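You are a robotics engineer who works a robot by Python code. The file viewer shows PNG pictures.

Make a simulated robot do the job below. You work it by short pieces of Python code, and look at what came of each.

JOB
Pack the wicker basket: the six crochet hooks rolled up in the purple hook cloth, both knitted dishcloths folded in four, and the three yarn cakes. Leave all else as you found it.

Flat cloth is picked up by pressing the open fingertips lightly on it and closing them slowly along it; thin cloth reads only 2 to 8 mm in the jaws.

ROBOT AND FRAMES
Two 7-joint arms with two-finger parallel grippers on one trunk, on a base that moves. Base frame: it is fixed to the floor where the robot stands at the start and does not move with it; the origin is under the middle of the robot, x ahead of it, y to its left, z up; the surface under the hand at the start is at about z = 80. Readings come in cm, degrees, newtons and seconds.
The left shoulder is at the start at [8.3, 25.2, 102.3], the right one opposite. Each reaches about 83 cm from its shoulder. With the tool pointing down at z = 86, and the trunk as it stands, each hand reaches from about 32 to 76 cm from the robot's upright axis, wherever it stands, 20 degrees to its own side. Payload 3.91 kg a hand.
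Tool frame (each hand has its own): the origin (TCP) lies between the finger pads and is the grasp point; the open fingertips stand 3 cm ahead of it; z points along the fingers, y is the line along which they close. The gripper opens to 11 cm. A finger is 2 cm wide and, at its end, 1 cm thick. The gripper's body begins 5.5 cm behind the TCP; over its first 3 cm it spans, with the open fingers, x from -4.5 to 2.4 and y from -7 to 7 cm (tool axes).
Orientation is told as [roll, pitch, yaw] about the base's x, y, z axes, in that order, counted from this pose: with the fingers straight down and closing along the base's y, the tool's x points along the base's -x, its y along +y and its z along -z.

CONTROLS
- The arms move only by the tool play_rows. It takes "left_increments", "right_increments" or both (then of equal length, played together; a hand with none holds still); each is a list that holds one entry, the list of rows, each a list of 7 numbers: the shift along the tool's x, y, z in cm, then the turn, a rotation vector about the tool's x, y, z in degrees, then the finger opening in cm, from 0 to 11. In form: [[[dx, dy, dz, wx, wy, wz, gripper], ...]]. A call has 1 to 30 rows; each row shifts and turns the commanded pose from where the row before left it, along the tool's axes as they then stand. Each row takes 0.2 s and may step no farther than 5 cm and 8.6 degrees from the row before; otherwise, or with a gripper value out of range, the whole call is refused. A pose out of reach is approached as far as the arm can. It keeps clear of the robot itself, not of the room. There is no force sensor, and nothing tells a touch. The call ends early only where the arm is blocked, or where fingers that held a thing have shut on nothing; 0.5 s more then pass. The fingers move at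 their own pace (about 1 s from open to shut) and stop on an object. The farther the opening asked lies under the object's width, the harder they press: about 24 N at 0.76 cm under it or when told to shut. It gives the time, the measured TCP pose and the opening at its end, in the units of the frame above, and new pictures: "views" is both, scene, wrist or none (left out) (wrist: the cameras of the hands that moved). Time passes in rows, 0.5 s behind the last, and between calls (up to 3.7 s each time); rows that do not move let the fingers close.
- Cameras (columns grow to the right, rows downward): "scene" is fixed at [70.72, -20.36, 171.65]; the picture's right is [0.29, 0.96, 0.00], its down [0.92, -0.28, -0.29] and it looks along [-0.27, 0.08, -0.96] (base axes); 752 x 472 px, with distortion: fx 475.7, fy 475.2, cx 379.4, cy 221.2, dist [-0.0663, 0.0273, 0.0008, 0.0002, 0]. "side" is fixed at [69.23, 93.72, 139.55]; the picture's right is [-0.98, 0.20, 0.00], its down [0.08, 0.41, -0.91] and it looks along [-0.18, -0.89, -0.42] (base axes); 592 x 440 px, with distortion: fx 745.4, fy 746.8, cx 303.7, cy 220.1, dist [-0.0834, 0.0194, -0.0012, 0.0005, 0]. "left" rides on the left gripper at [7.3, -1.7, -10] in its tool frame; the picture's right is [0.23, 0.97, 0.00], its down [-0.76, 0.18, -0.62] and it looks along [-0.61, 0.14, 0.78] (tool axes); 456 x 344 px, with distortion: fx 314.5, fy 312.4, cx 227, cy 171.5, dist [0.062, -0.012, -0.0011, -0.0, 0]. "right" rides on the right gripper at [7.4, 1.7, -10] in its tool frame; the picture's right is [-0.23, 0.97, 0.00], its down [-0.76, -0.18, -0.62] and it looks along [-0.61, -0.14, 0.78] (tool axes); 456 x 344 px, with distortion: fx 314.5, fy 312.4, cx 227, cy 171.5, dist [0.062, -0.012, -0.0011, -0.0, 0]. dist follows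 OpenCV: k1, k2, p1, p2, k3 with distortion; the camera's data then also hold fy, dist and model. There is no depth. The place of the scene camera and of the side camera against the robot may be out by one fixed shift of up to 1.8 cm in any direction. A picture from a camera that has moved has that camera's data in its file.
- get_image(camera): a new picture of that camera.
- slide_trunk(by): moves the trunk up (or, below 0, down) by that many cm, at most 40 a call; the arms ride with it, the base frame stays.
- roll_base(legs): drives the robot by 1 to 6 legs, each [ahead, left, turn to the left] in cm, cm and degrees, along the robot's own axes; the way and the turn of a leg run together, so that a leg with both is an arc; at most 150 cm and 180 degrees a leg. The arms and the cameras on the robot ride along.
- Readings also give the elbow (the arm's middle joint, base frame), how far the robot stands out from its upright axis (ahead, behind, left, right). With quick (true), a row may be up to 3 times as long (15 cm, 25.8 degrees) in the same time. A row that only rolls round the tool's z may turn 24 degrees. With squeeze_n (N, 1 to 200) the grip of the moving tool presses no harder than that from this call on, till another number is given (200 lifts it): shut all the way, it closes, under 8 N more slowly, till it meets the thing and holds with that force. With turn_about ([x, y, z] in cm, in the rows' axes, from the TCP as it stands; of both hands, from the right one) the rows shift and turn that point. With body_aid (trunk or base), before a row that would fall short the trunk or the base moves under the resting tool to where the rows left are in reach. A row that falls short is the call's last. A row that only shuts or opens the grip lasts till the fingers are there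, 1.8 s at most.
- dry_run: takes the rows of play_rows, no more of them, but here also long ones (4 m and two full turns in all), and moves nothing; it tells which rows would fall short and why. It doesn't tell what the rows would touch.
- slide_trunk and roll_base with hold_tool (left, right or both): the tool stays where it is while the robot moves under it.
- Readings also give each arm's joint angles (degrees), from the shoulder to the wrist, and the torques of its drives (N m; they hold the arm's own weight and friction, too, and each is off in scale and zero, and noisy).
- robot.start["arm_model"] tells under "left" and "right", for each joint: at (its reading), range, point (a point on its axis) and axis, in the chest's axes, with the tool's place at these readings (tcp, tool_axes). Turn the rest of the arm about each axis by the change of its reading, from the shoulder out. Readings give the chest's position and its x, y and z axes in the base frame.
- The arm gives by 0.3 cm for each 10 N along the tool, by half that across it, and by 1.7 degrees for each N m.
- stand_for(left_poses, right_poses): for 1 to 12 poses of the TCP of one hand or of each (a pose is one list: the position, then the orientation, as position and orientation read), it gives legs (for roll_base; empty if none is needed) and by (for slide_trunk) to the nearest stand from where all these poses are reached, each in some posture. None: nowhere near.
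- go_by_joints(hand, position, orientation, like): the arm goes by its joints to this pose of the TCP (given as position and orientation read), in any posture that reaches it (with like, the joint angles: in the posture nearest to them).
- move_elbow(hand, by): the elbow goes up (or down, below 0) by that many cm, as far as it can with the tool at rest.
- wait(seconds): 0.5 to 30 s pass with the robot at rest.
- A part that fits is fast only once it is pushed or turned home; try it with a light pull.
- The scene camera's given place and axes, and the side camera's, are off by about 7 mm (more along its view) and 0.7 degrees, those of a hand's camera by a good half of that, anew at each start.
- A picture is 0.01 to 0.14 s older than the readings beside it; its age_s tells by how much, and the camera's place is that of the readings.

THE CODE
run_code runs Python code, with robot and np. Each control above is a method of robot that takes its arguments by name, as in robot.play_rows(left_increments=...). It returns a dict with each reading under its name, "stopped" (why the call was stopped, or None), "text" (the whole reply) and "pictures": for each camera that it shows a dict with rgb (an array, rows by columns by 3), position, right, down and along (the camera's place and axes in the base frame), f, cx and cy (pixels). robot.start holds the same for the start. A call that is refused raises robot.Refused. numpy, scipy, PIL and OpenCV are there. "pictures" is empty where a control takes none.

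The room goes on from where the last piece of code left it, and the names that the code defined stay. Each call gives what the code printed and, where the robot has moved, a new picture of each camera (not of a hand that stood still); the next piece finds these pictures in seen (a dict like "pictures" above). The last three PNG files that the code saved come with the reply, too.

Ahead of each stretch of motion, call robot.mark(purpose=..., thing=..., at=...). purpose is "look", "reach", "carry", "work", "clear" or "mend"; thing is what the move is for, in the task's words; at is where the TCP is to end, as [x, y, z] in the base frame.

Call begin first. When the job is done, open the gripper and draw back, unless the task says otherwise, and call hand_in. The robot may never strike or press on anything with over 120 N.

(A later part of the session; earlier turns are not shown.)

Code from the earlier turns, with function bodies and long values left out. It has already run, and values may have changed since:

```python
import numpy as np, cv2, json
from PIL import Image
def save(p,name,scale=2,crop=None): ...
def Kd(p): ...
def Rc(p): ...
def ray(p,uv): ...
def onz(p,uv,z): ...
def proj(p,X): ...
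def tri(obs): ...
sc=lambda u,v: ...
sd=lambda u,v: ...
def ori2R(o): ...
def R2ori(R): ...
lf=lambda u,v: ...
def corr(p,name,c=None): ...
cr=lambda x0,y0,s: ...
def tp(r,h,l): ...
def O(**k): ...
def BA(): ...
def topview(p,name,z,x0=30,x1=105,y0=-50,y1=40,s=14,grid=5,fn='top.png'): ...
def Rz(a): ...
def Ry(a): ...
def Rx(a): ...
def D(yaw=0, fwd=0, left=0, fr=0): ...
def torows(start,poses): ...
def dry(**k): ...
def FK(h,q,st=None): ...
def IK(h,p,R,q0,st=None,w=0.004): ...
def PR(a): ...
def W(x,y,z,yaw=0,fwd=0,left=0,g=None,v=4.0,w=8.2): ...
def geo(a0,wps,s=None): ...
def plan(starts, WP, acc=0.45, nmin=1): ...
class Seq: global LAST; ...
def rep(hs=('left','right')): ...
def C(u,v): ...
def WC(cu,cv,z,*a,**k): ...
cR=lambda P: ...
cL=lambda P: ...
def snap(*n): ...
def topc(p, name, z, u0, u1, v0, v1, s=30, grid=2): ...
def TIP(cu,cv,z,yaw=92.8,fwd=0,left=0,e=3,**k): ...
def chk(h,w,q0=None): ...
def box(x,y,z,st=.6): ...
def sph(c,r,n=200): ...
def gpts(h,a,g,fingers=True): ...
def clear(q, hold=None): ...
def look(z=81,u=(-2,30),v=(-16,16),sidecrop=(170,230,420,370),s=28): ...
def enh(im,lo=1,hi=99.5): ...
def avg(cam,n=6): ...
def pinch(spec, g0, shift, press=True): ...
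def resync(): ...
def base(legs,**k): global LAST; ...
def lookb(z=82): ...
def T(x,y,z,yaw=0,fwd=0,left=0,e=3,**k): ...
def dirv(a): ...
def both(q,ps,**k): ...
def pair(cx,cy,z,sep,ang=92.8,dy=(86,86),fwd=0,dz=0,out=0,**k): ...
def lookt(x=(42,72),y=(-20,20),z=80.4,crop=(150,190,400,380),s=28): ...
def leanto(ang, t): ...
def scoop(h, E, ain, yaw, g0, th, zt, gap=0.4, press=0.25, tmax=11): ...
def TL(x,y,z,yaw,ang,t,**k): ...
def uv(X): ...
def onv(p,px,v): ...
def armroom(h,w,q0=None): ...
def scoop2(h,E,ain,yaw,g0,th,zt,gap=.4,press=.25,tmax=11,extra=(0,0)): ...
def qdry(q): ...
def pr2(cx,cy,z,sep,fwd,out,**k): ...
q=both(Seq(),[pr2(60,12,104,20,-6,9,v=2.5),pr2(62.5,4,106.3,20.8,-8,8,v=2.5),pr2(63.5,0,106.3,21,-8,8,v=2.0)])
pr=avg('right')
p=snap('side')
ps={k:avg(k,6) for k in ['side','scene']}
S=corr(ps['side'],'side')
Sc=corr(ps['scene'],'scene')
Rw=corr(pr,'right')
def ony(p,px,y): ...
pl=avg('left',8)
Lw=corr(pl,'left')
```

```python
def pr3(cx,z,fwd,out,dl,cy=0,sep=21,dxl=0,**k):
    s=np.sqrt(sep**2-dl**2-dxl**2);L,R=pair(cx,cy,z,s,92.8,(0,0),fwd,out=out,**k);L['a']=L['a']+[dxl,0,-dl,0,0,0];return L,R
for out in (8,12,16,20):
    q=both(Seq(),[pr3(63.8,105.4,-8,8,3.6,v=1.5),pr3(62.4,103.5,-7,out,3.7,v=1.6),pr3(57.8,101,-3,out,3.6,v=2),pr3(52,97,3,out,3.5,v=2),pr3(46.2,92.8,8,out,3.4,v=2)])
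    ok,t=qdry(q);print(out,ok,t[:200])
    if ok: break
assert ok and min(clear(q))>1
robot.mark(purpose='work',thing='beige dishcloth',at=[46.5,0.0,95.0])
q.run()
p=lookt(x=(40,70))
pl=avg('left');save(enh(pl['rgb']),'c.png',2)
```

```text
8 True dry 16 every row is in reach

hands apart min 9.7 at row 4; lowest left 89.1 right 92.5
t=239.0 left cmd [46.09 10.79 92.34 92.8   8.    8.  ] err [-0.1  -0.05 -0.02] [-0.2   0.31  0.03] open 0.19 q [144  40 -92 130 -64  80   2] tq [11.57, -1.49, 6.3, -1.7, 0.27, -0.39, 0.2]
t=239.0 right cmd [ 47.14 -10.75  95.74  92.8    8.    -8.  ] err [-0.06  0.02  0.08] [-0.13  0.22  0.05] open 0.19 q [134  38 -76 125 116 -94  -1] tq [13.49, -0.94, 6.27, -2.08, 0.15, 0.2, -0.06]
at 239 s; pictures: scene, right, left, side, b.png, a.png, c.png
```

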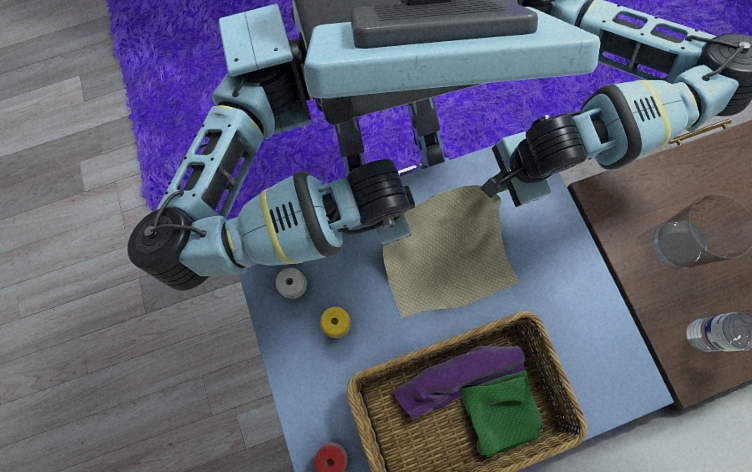

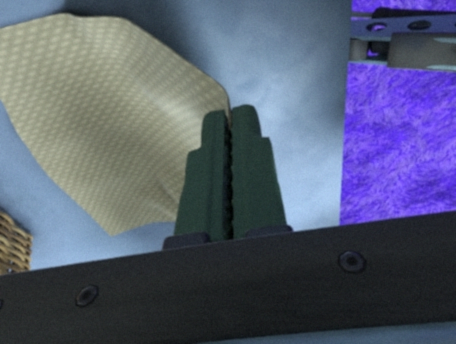

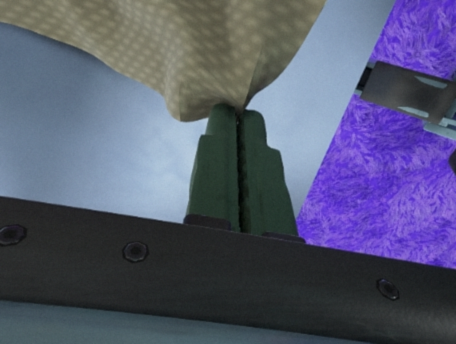

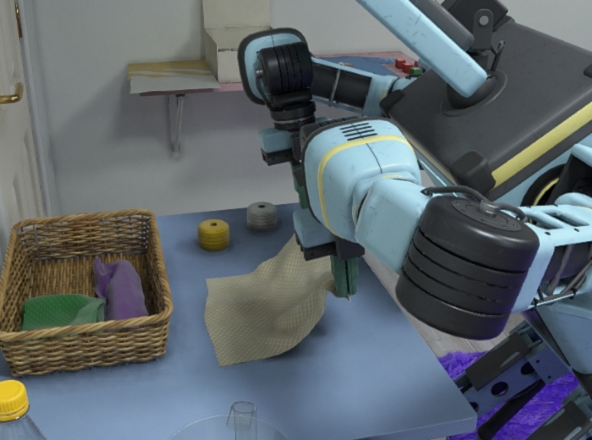

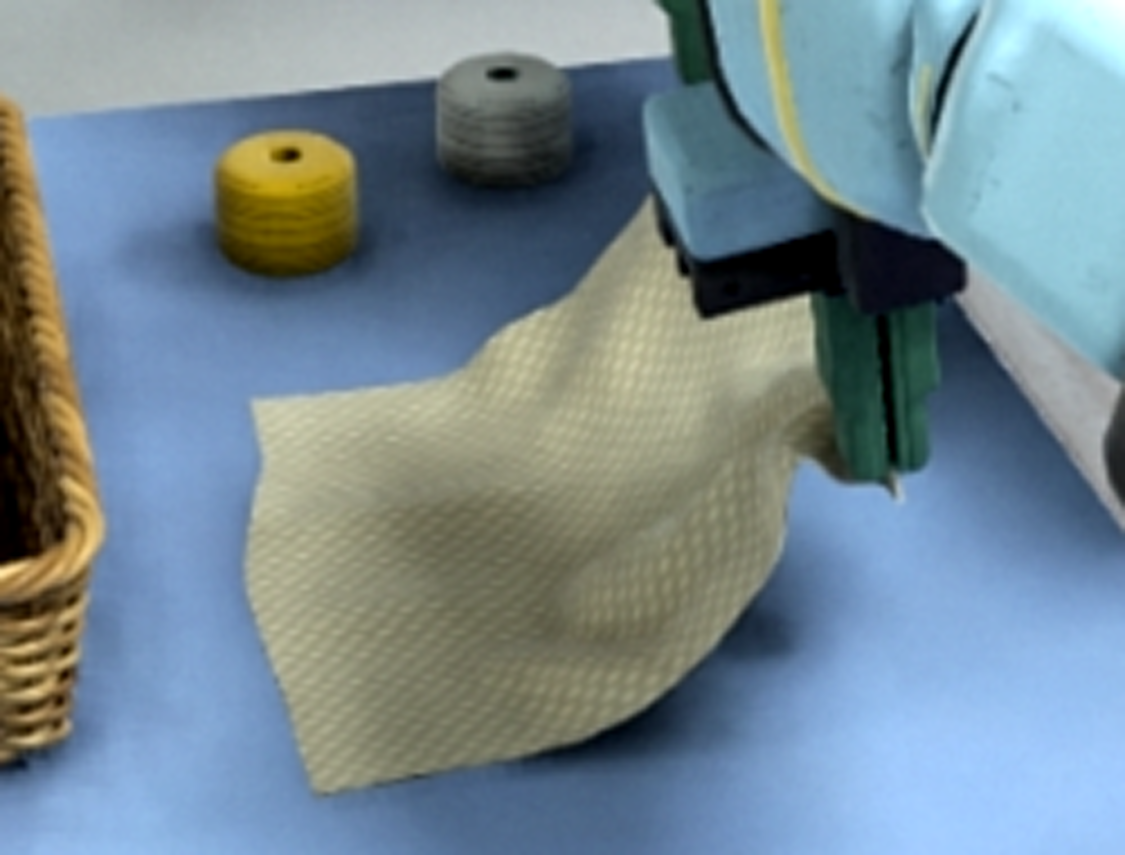

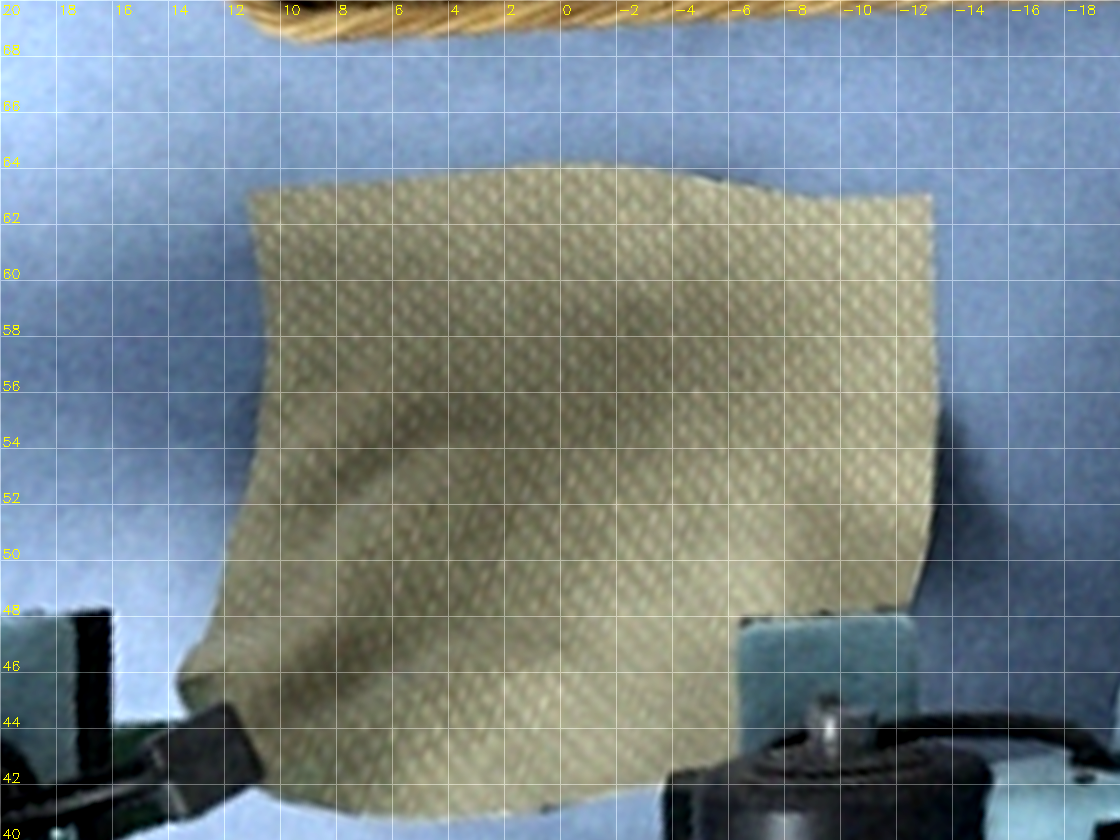

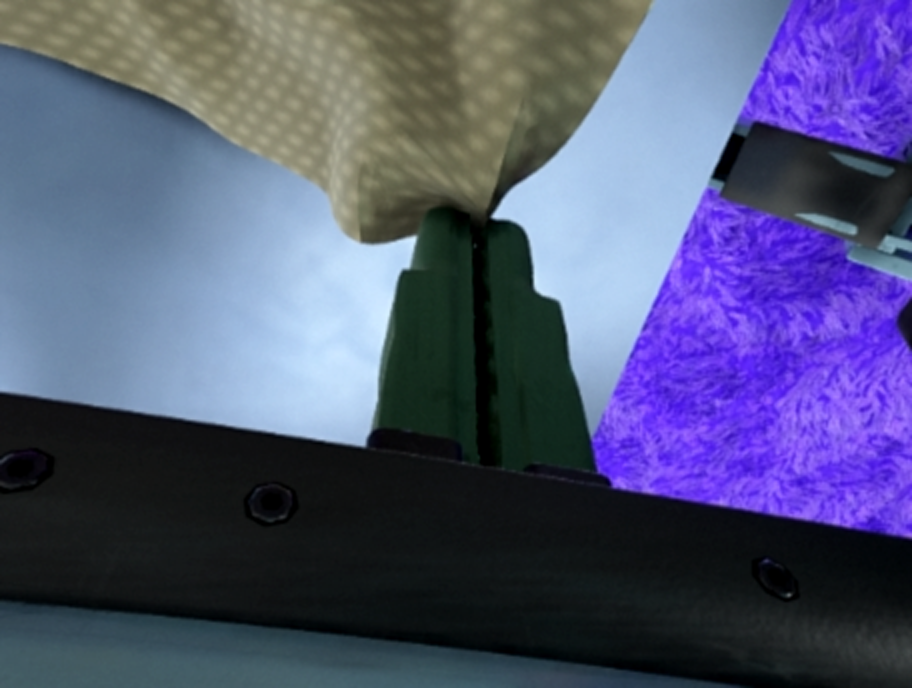

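```python
L=T(42.4,10.2,89.6,92.8,28,8,v=1.2,w=6);R=T(43.2,-10.5,92.6,92.8,20,-8,v=1.2,w=6)
q=Seq().both([L],[R])
assert q.dry() and min(clear(q))>1
q.run()
p=lookt(x=(38,68))
pl=avg('left');save(enh(pl['rgb']),'c.png',2)
```

```text
dry 5 every row is in reach
hands apart min 9.8 at row 0; lowest left 89.0 right 92.1
t=240.4 left cmd [43.77 10.69 92.22 92.8  28.    8.  ] err [-0.04  0.    0.04] [-0.06  0.16  0.1 ] open 0.19 q [138  39 -93 123 -49  83  -3] tq [12.68, -1.64, 6.21, -1.24, 0.43, -0.41, 0.11]
t=240.4 right cmd [ 44.24 -10.87  95.39  92.8   20.    -8.  ] err [-0.08 -0.08  0.06] [-0.01  0.12 -0.03] open 0.19 q [131  38 -76 124 125 -95   1] tq [13.31, -0.24, 7.23, -2.1, 0.51, 0.07, -0.12]
at 241 s; pictures: scene, right, left, side, b.png, a.png, c.png
```

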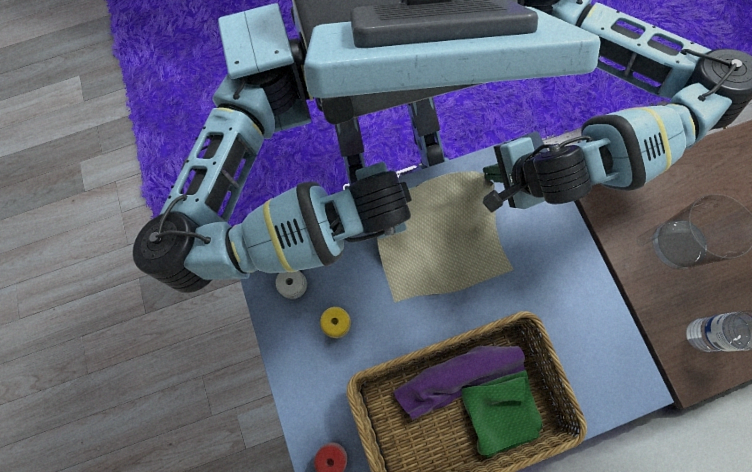

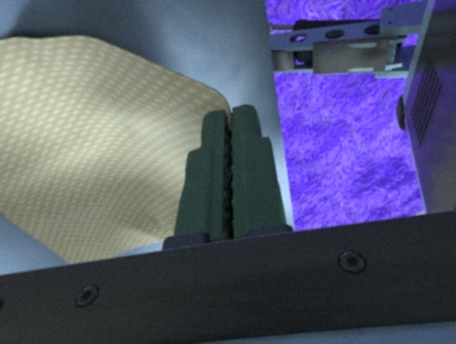

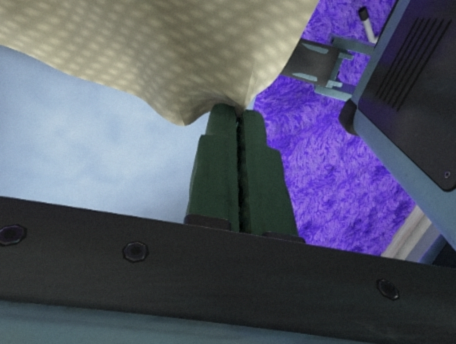

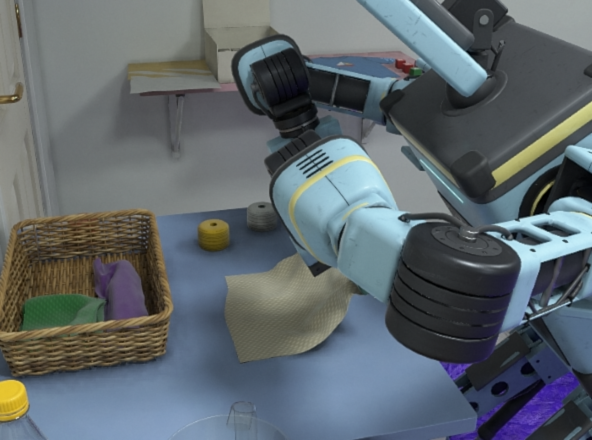

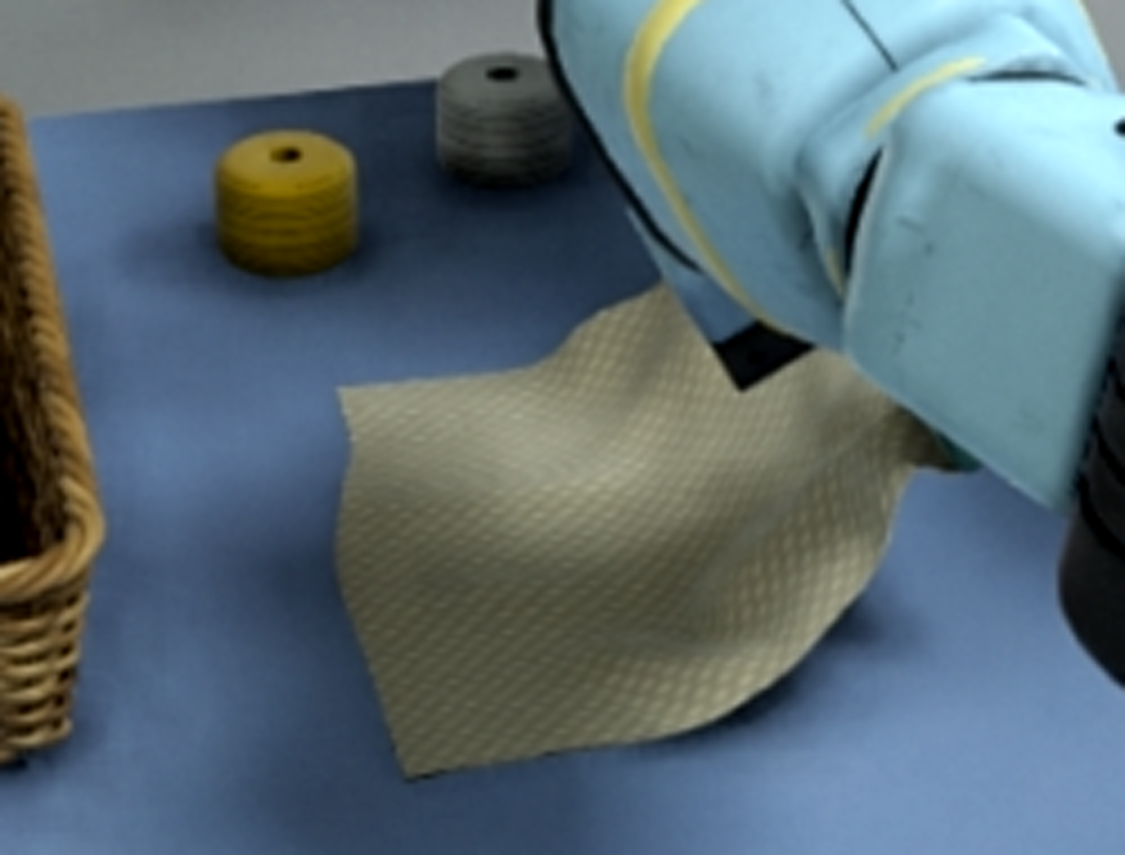

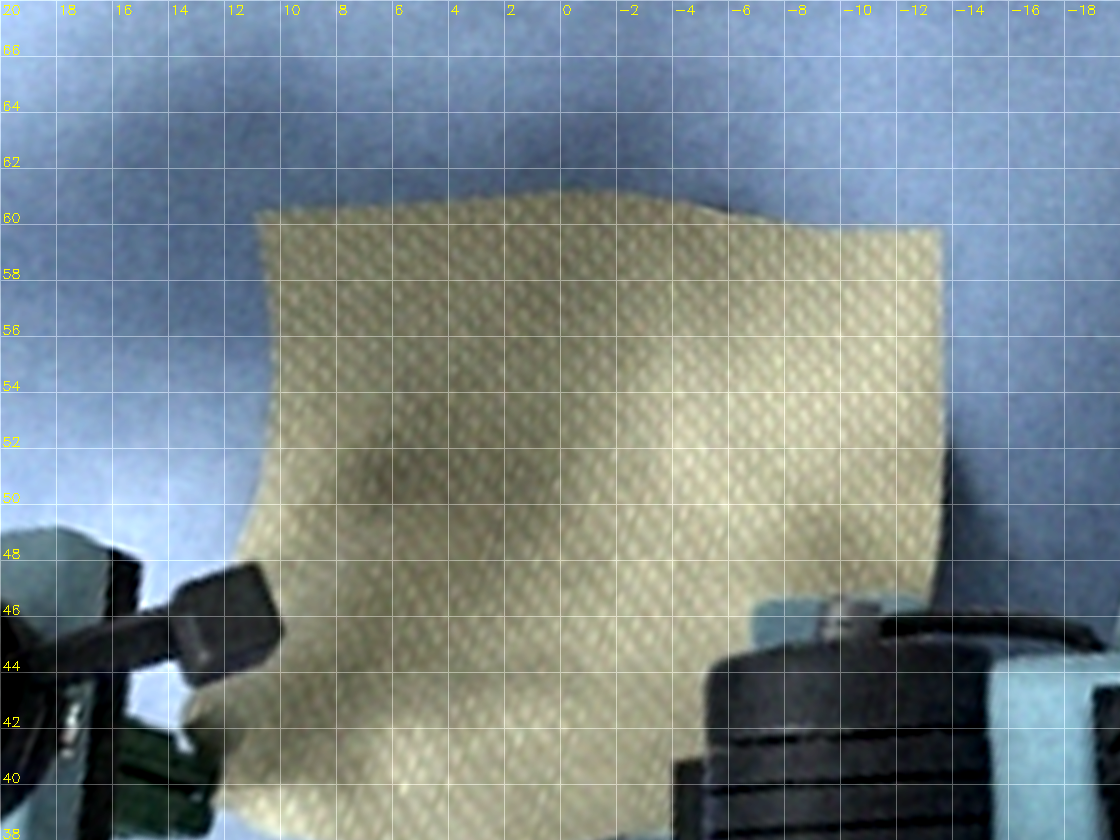

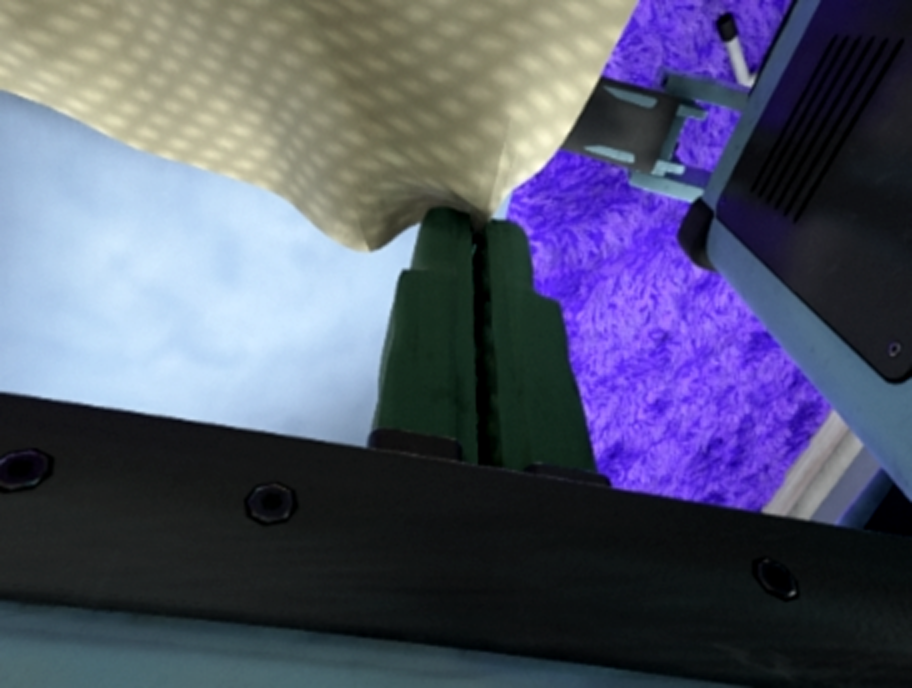

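```python
robot.mark(purpose='work',thing='beige dishcloth',at=[58.5,-1.4,84.2])
q=Seq().both([T(47,9.9,88.8,92.8,33,8,v=1.8),T(52.8,9.5,86.8,92.8,38,8,v=1.8)],[T(48.6,-11.1,91.4,92.8,23,-8,v=1.8),T(55,-11.6,88.2,92.8,26,-8,v=1.8)])
assert q.dry() and min(clear(q))>1
P=np.vstack([gpts(h,a,.3) for h in q.r for a,g in q.r[h]]);print('hands: max x below 89.5:',P[P[:,2]<89.5][:,0].max(),'lowest body',P[:,2].min())
q.run()
p=lookt(x=(38,68))
pl=avg('left');save(enh(pl['rgb']),'c.png',2)
```

```text
dry 9 every row is in reach
hands apart min 10.3 at row 0; lowest left 86.0 right 87.6
hands: max x below 89.5: 63.17717997595093 lowest body 85.98231940320616
t=243.0 left cmd [54.61 10.01 89.14 92.8  38.    8.  ] err [-0.07 -0.01 -0.03] [-0.12  0.11 -0.06] open 0.19 q [130  30 -94  93 -48  96 -20] tq [16.39, -1.31, 7.86, 0.18, 0.75, -0.08, 0.22]
t=243.0 right cmd [ 56.32 -11.95  90.87  92.8   26.    -8.  ] err [-0.06 -0.03  0.05] [ 0.01 -0.22  0.2 ] open 0.19 q [ 124   32  -80   97  118 -103  -21] tq [17.41, 0.73, 8.29, -0.18, 0.47, -0.09, -0.03]
at 243 s; pictures: scene, right, left, side, b.png, a.png, c.png
```

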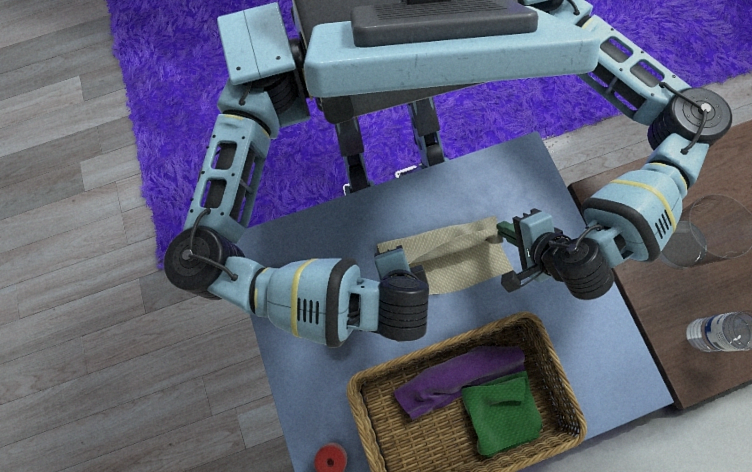

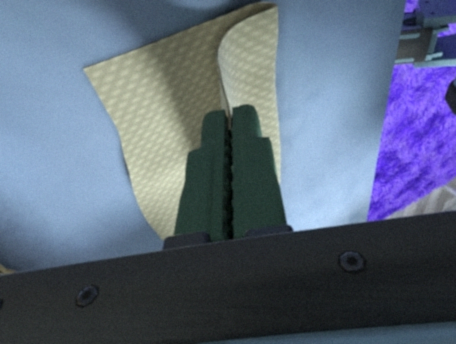

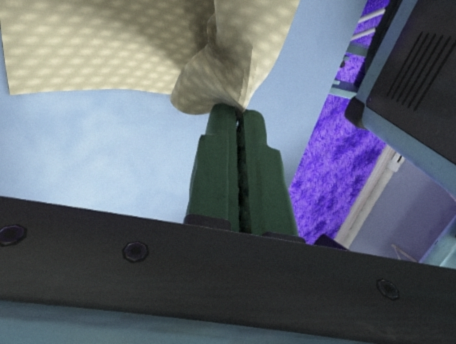

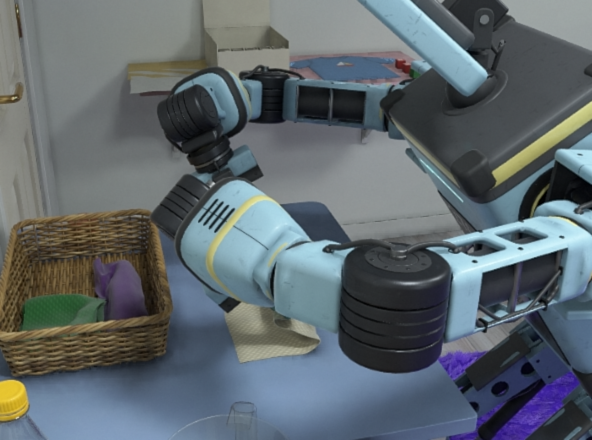

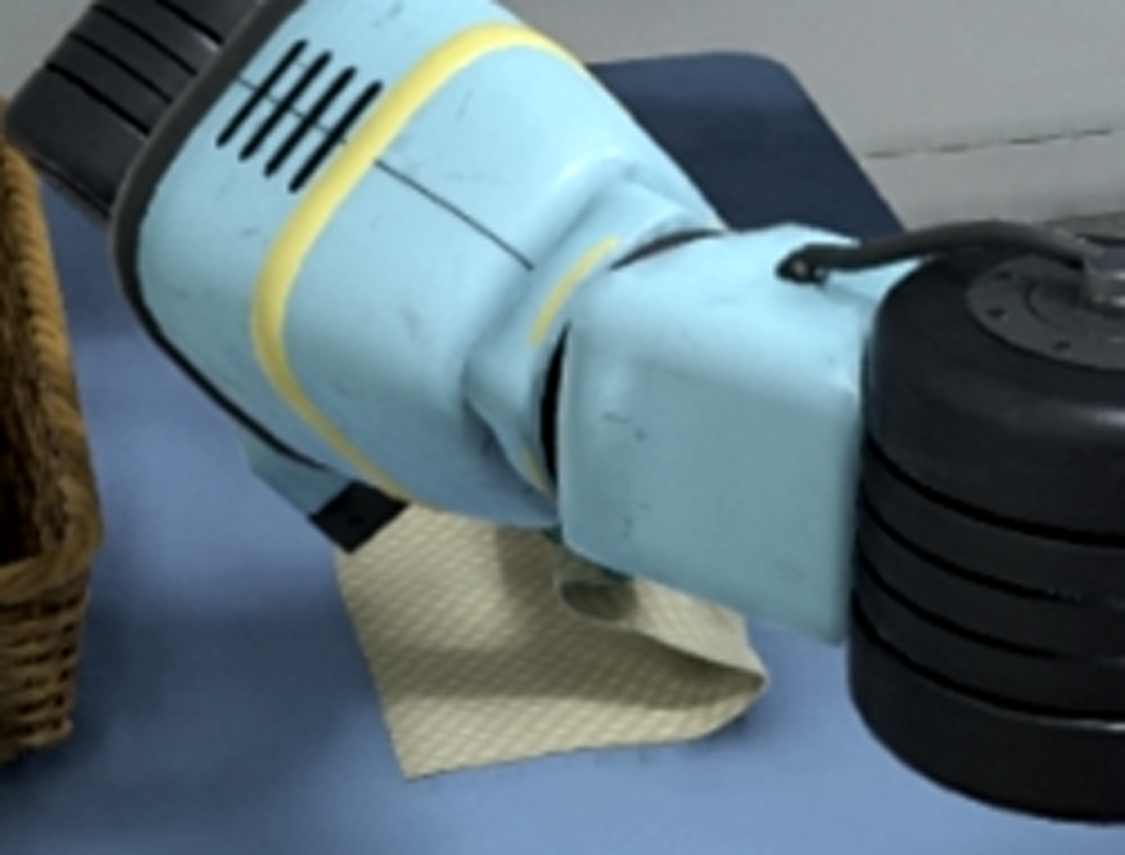

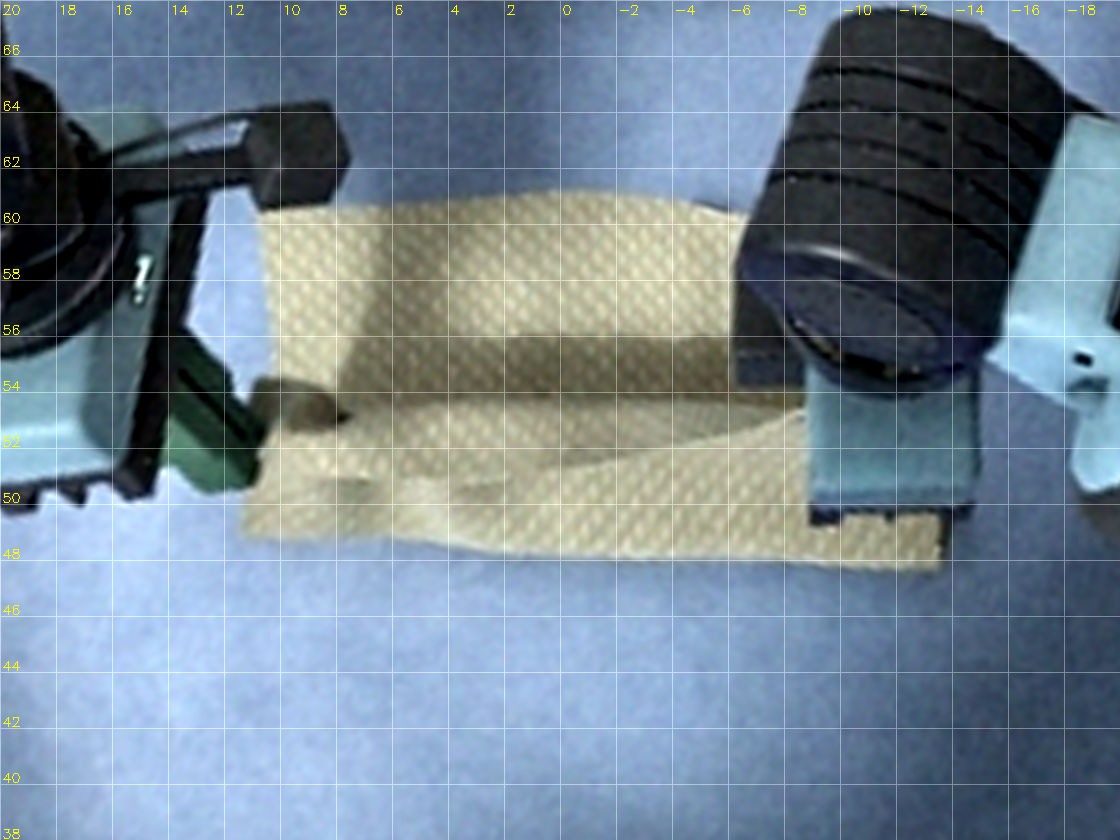

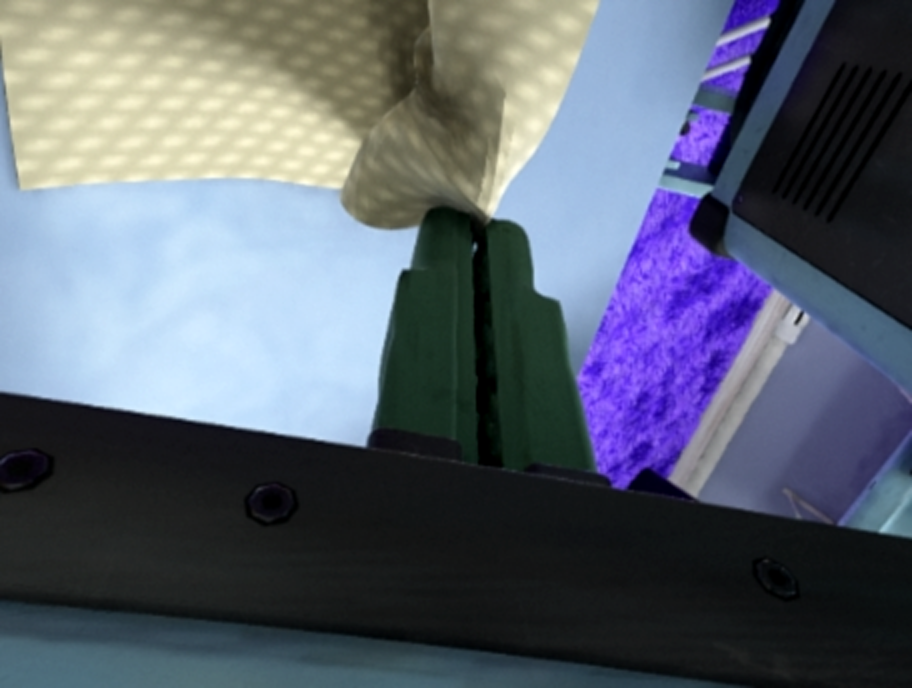

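```python
q=Seq().both([T(53.6,9.4,85,92.8,32,8,v=1.4),T(54.2,9.3,83.6,92.8,27,8,v=1.2),T(54.6,9.3,82.6,92.8,24,8,v=1.0)],[T(57.2,-11.9,85.6,92.8,22,-8,v=1.6),T(58.3,-12.1,83.1,92.8,19,-8,v=1.4),T(58.6,-12.1,81.5,92.8,18,-8,v=1.0)])
assert q.dry() and min(clear(q))>1
P=np.vstack([gpts(h,a,.3) for h in q.r for a,g in q.r[h]]);print('hands: max x below 89:',P[P[:,2]<89][:,0].max())
q.run()
pl=avg('left');pr=avg('right');save(enh(pl['rgb']),'c.png',2);save(enh(pr['rgb']),'b.png',2)
p=snap('scene');Image.fromarray(enh(topview(p['scene'],'scene',80.6,40,68,-20,20,s=28,grid=2,fn=None))).save('a.png')
```

```text
dry 7 every row is in reach
hands apart min 10.6 at row 0; lowest left 82.0 right 81.0
hands: max x below 89: 68.11106108418686
t=244.8 left cmd [55.79  9.78 85.31 92.8  24.    8.  ] err [-0.02 -0.08 -0.  ] [-0.13  0.28 -0.11] open 0.19 q [130  31 -97 100 -60  86 -20] tq [15.45, -1.14, 7.24, -0.16, 0.36, -0.1, 0.2]
t=244.8 right cmd [ 59.54 -12.47  84.33  92.8   18.    -8.  ] err [-0.1   0.04  0.16] [-0.11 -0.07  0.18] open 0.19 q [120  33 -83  96 106 -96 -27] tq [17.03, 0.38, 6.85, 0.58, -0.01, -0.11, -0.05]
at 245 s; pictures: scene, right, left, side, c.png, b.png, a.png
```

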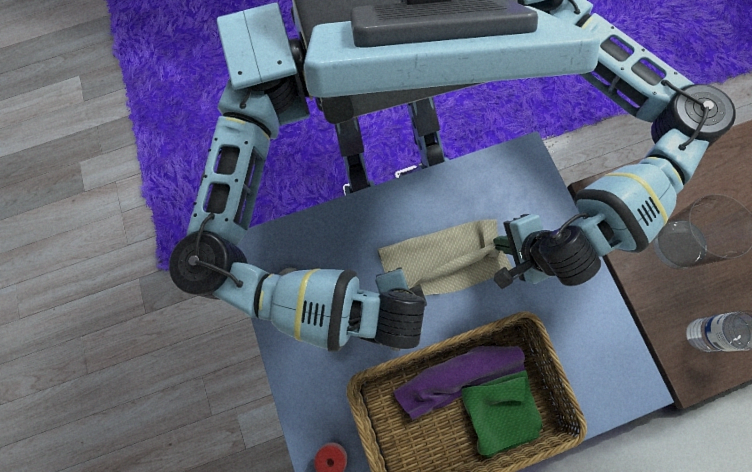

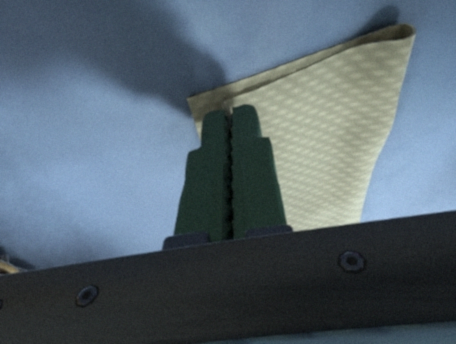

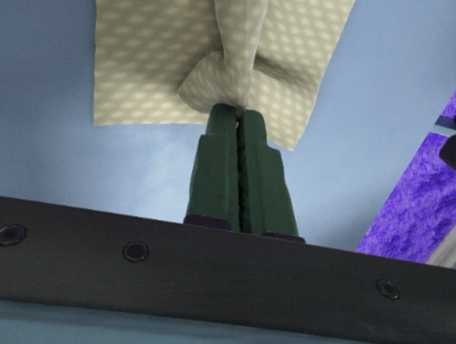

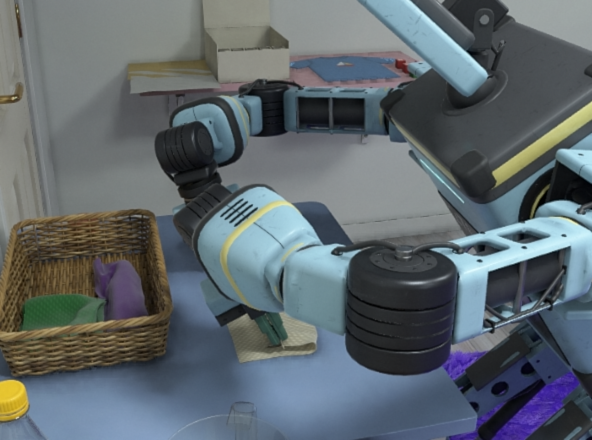

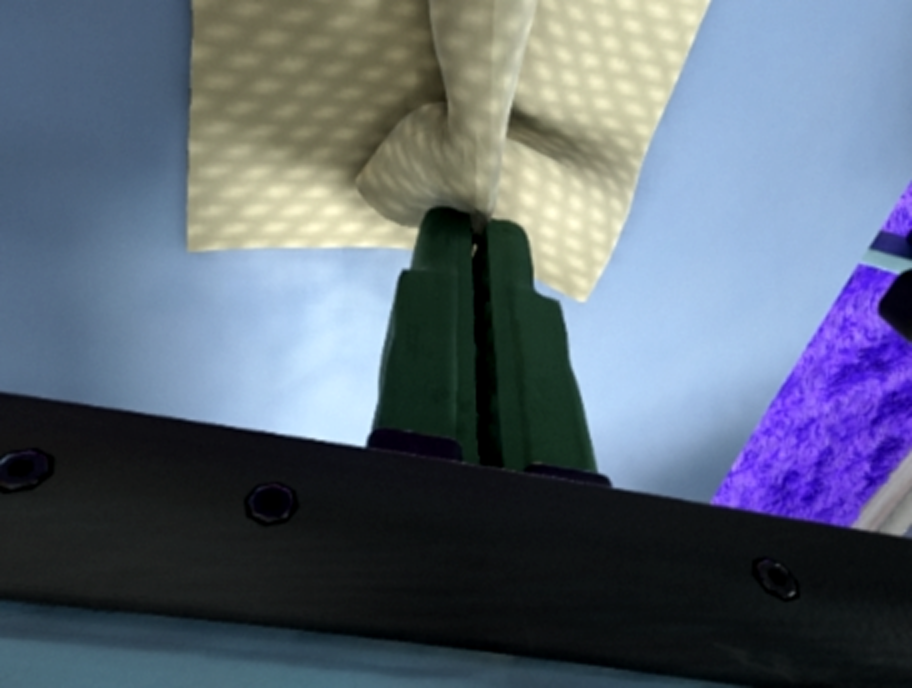

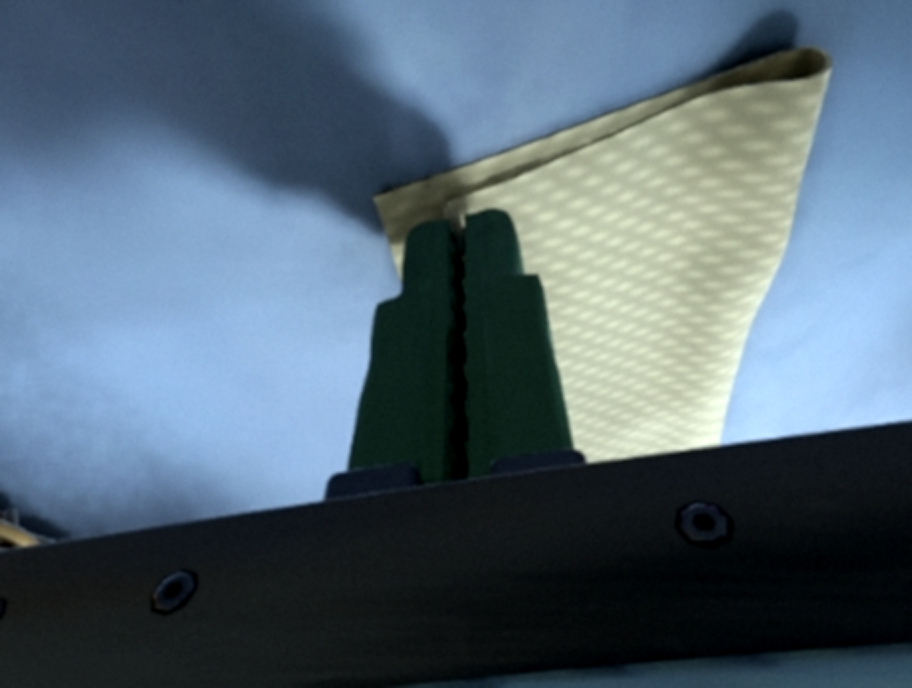

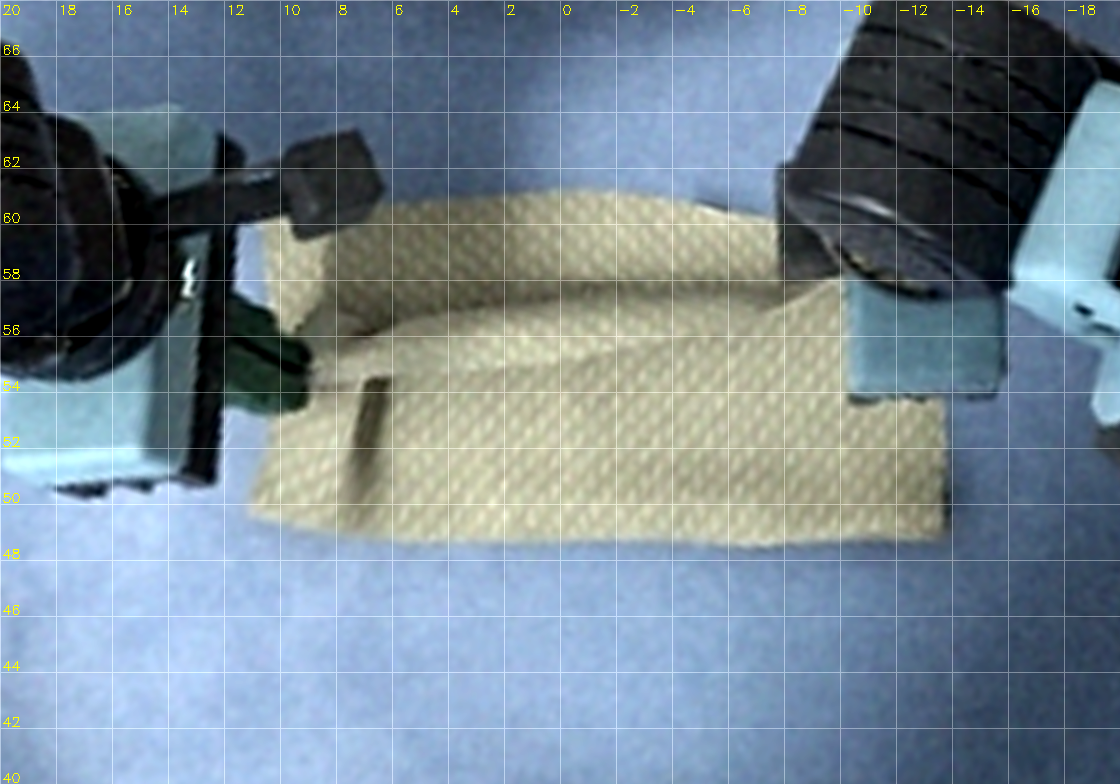

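```python
robot.mark(purpose='clear',thing='beige dishcloth',at=[56.0,-1.4,90.0])
q=Seq().ramp('both',[1.2,2.2,3.0]).both([T(55.2,10.3,84.2,92.8,20,8,v=1.2),T(55.5,13,88,92.8,10,10,v=2)],[T(58.6,-12.9,83.2,92.8,16,-8,v=1.2),T(57,-15,87.5,100,8,-12,v=2)])
assert q.dry() and min(clear(q))>1
P=np.vstack([gpts(h,a,g) for h in q.r for a,g in q.r[h]]);print('hands: max x below 89:',P[P[:,2]<89][:,0].max(),P[:,2].min())
q.run()
pl=avg('left');pr=avg('right');save(enh(pl['rgb']),'c.png',2)
p=lookt(x=(40,68))
```

```text
dry 9 every row is in reach
hands apart min 11.1 at row 0; lowest left 81.5 right 80.6
hands: max x below 89: 68.11106108418686 80.59509602950156
t=247.3 left cmd [55.99 13.55 90.91 92.8  10.   10.  ] err [-0.05 -0.03  0.04] [-0.06  0.14  0.02] open 2.99 q [139  41 -95 111 -66  84 -17] tq [14.58, -1.59, 7.06, -0.4, 0.32, -0.39, 0.06]
t=247.3 right cmd [ 57.44 -15.6   90.41 100.     8.   -12.  ] err [-0.12  0.    0.03] [ 0.15 -0.38  0.09] open 2.99 q [124  44 -78 110 106 -94 -31] tq [15.13, -0.5, 7.54, -1.02, 0.23, 0.01, -0.15]
at 247 s; pictures: scene, right, left, side, c.png, b.png, a.png
```

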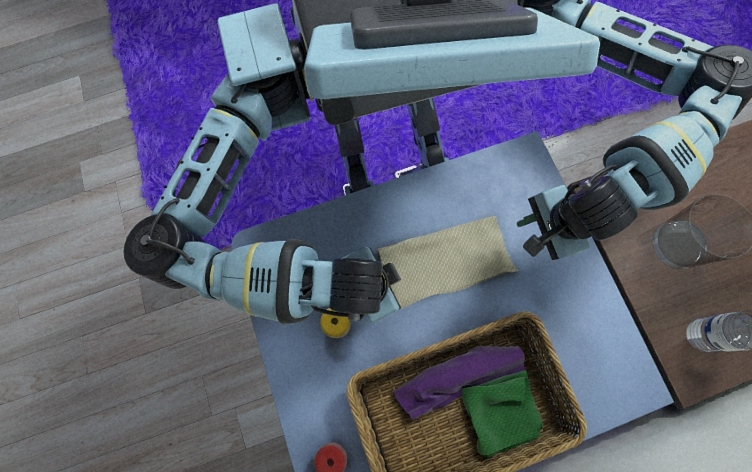

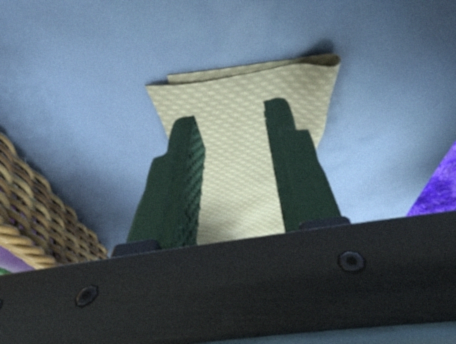

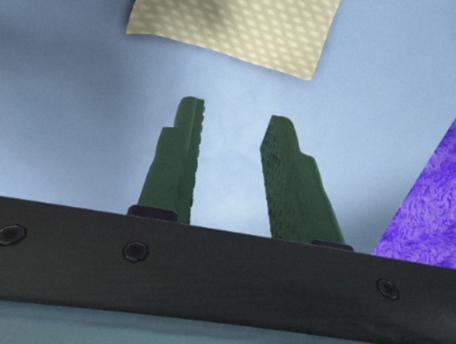

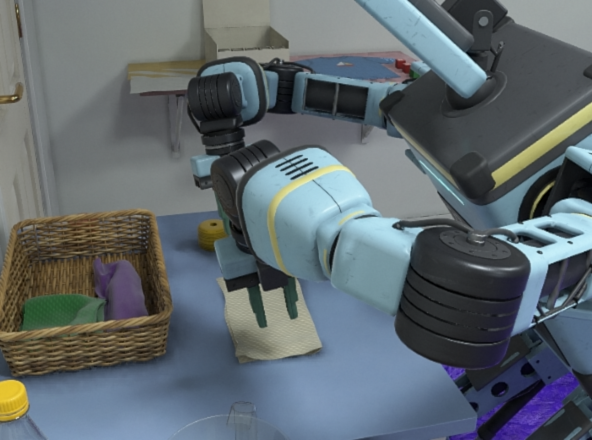

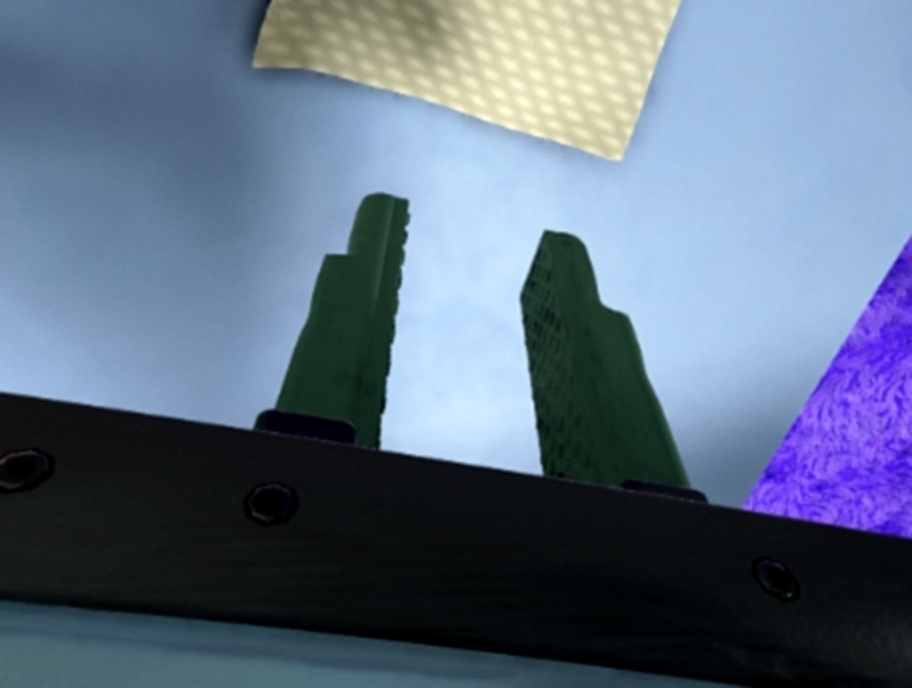

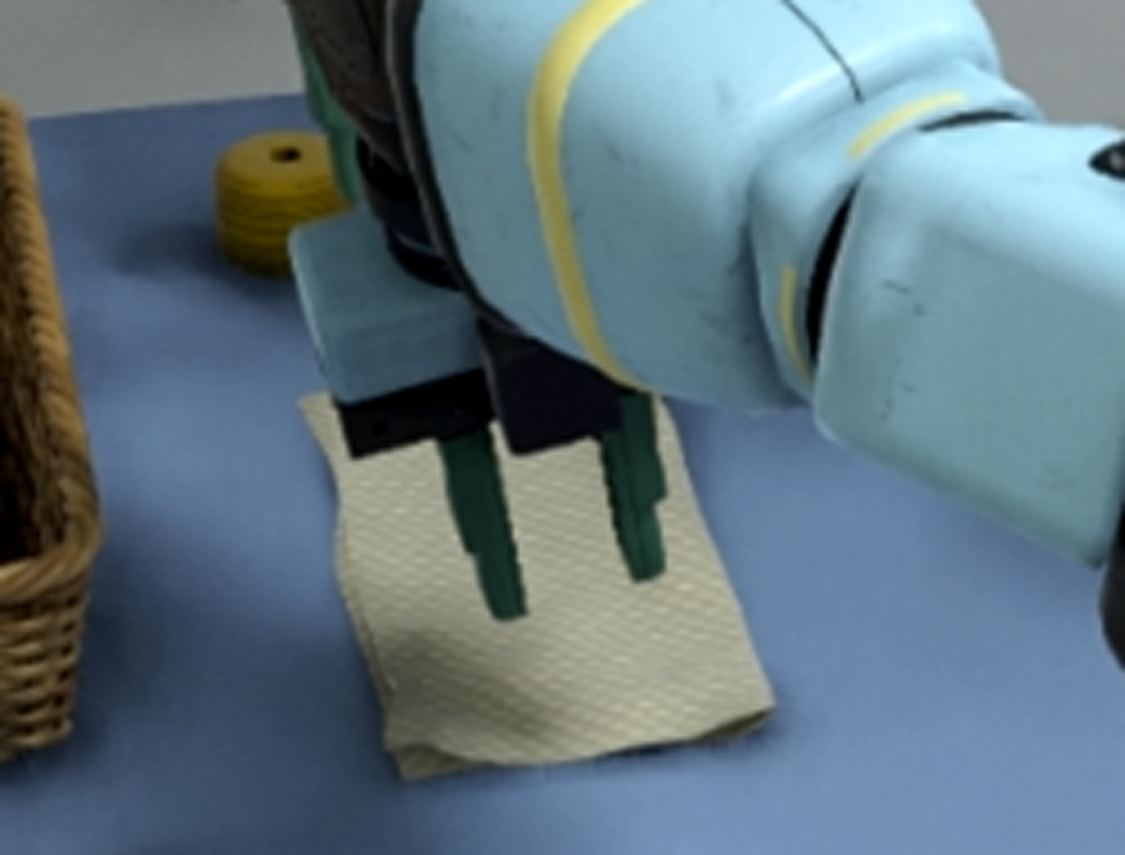

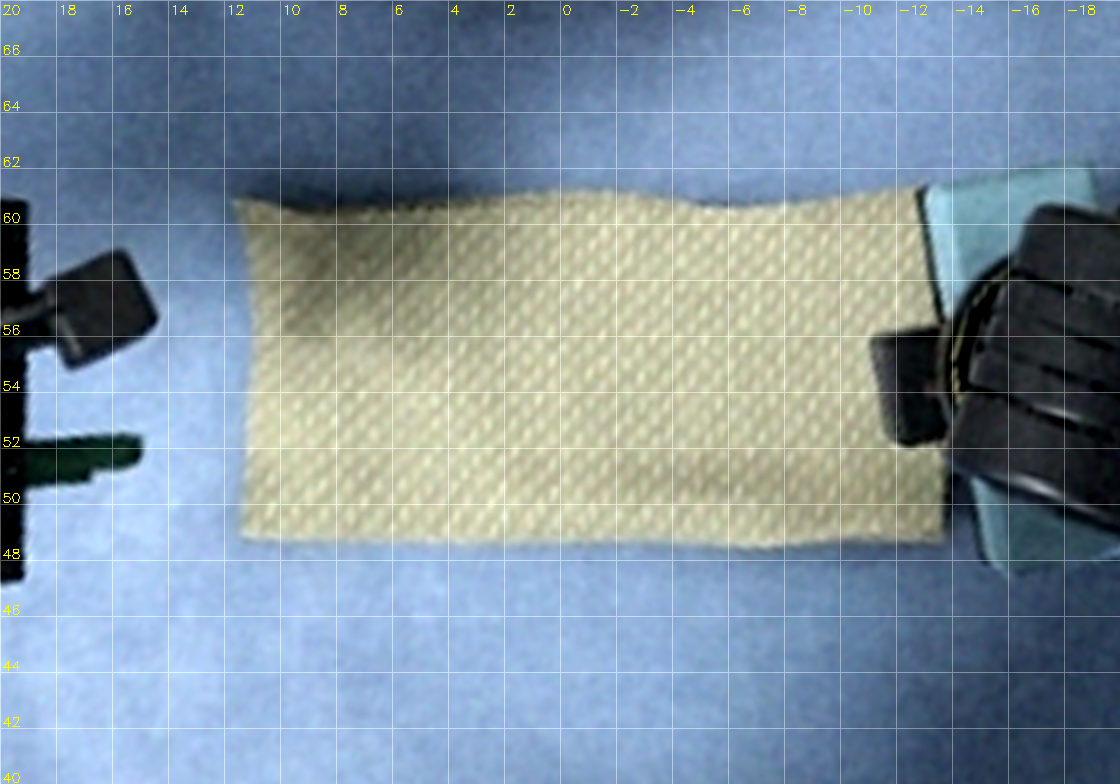

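```python
Rw=corr(pr,'right')
for px in [(167,75),(146,85),(250,64),(250,72),(336,54),(341,62)]: print(px,onz(Rw,px,80.3).round(2),onz(Rw,px,80.6).round(2))
up,w0,rows=scoop2('right',(54.6,-13.65),90,180,4.2,.42,80.1,gap=.65,press=.25,tmax=13)
print(w0['a'],rows[-1])
q=Seq().both([T(50,21,91,92.8,10,8,v=3),T(45,27.5,92,92.8,12,5,v=3),T(43.5,29,92,92.8,12,5,v=3)],[T(55.2,-13.6,85.5,150,3,-8,g=4.2,v=2.5,w=8.3),up,w0])
ok=q.dry();assert ok and min(clear(q))>1
robot.mark(purpose='reach',thing='beige dishcloth',at=w0['a'][:3].round(1).tolist())
q.run()
pr=avg('right');save(enh(pr['rgb']),'c.png',2.4)
p=snap('side');save(enh(p['side']['rgb'][230:380,190:350]),'b.png',6)
```

```text
(167, 75) [ 59.99 -13.42  80.3 ] [ 59.96 -13.61  80.6 ]
(146, 85) [ 61.43 -12.88  80.3 ] [ 61.38 -13.08  80.6 ]
(250, 64) [ 54.65 -13.49  80.3 ] [ 54.71 -13.67  80.6 ]
(250, 72) [ 54.64 -12.91  80.3 ] [ 54.7 -13.1  80.6]
(336, 54) [ 48.98 -13.39  80.3 ] [ 49.13 -13.58  80.6 ]
(341, 62) [ 48.48 -12.75  80.3 ] [ 48.65 -12.95  80.6 ]
[ 54.6  -12.45  83.08 180.    -0.23  -4.8 ] (array([ 54.6 , -11.02,  83.11, 180.  ,  -0.64, -12.98]), 0.0)
dry 14 every row is in reach
hands apart min 19.0 at row 0; lowest left 87.6 right 79.8
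t=250.5 left cmd [44.11 29.29 94.92 92.8  12.    5.  ] err [-0.05 -0.04 -0.02] [-0.31 -0.06 -0.24] open 2.99 q [148  73 -91 132 -58 101 -23] tq [7.02, -4.6, 5.25, -2.27, 0.27, -0.31, 0.27]
t=250.5 right cmd [ 54.6  -12.45  83.08 180.    -0.23  -4.8 ] err [-0.06  0.02  0.23] [-0.    0.1   0.19] open 4.18 q [118  39 -82 121  88 -91 -99] tq [13.06, -0.21, 5.97, -0.07, 0.0, -0.01, -0.05]
at 251 s; pictures: scene, right, left, side, c.png, b.png
```

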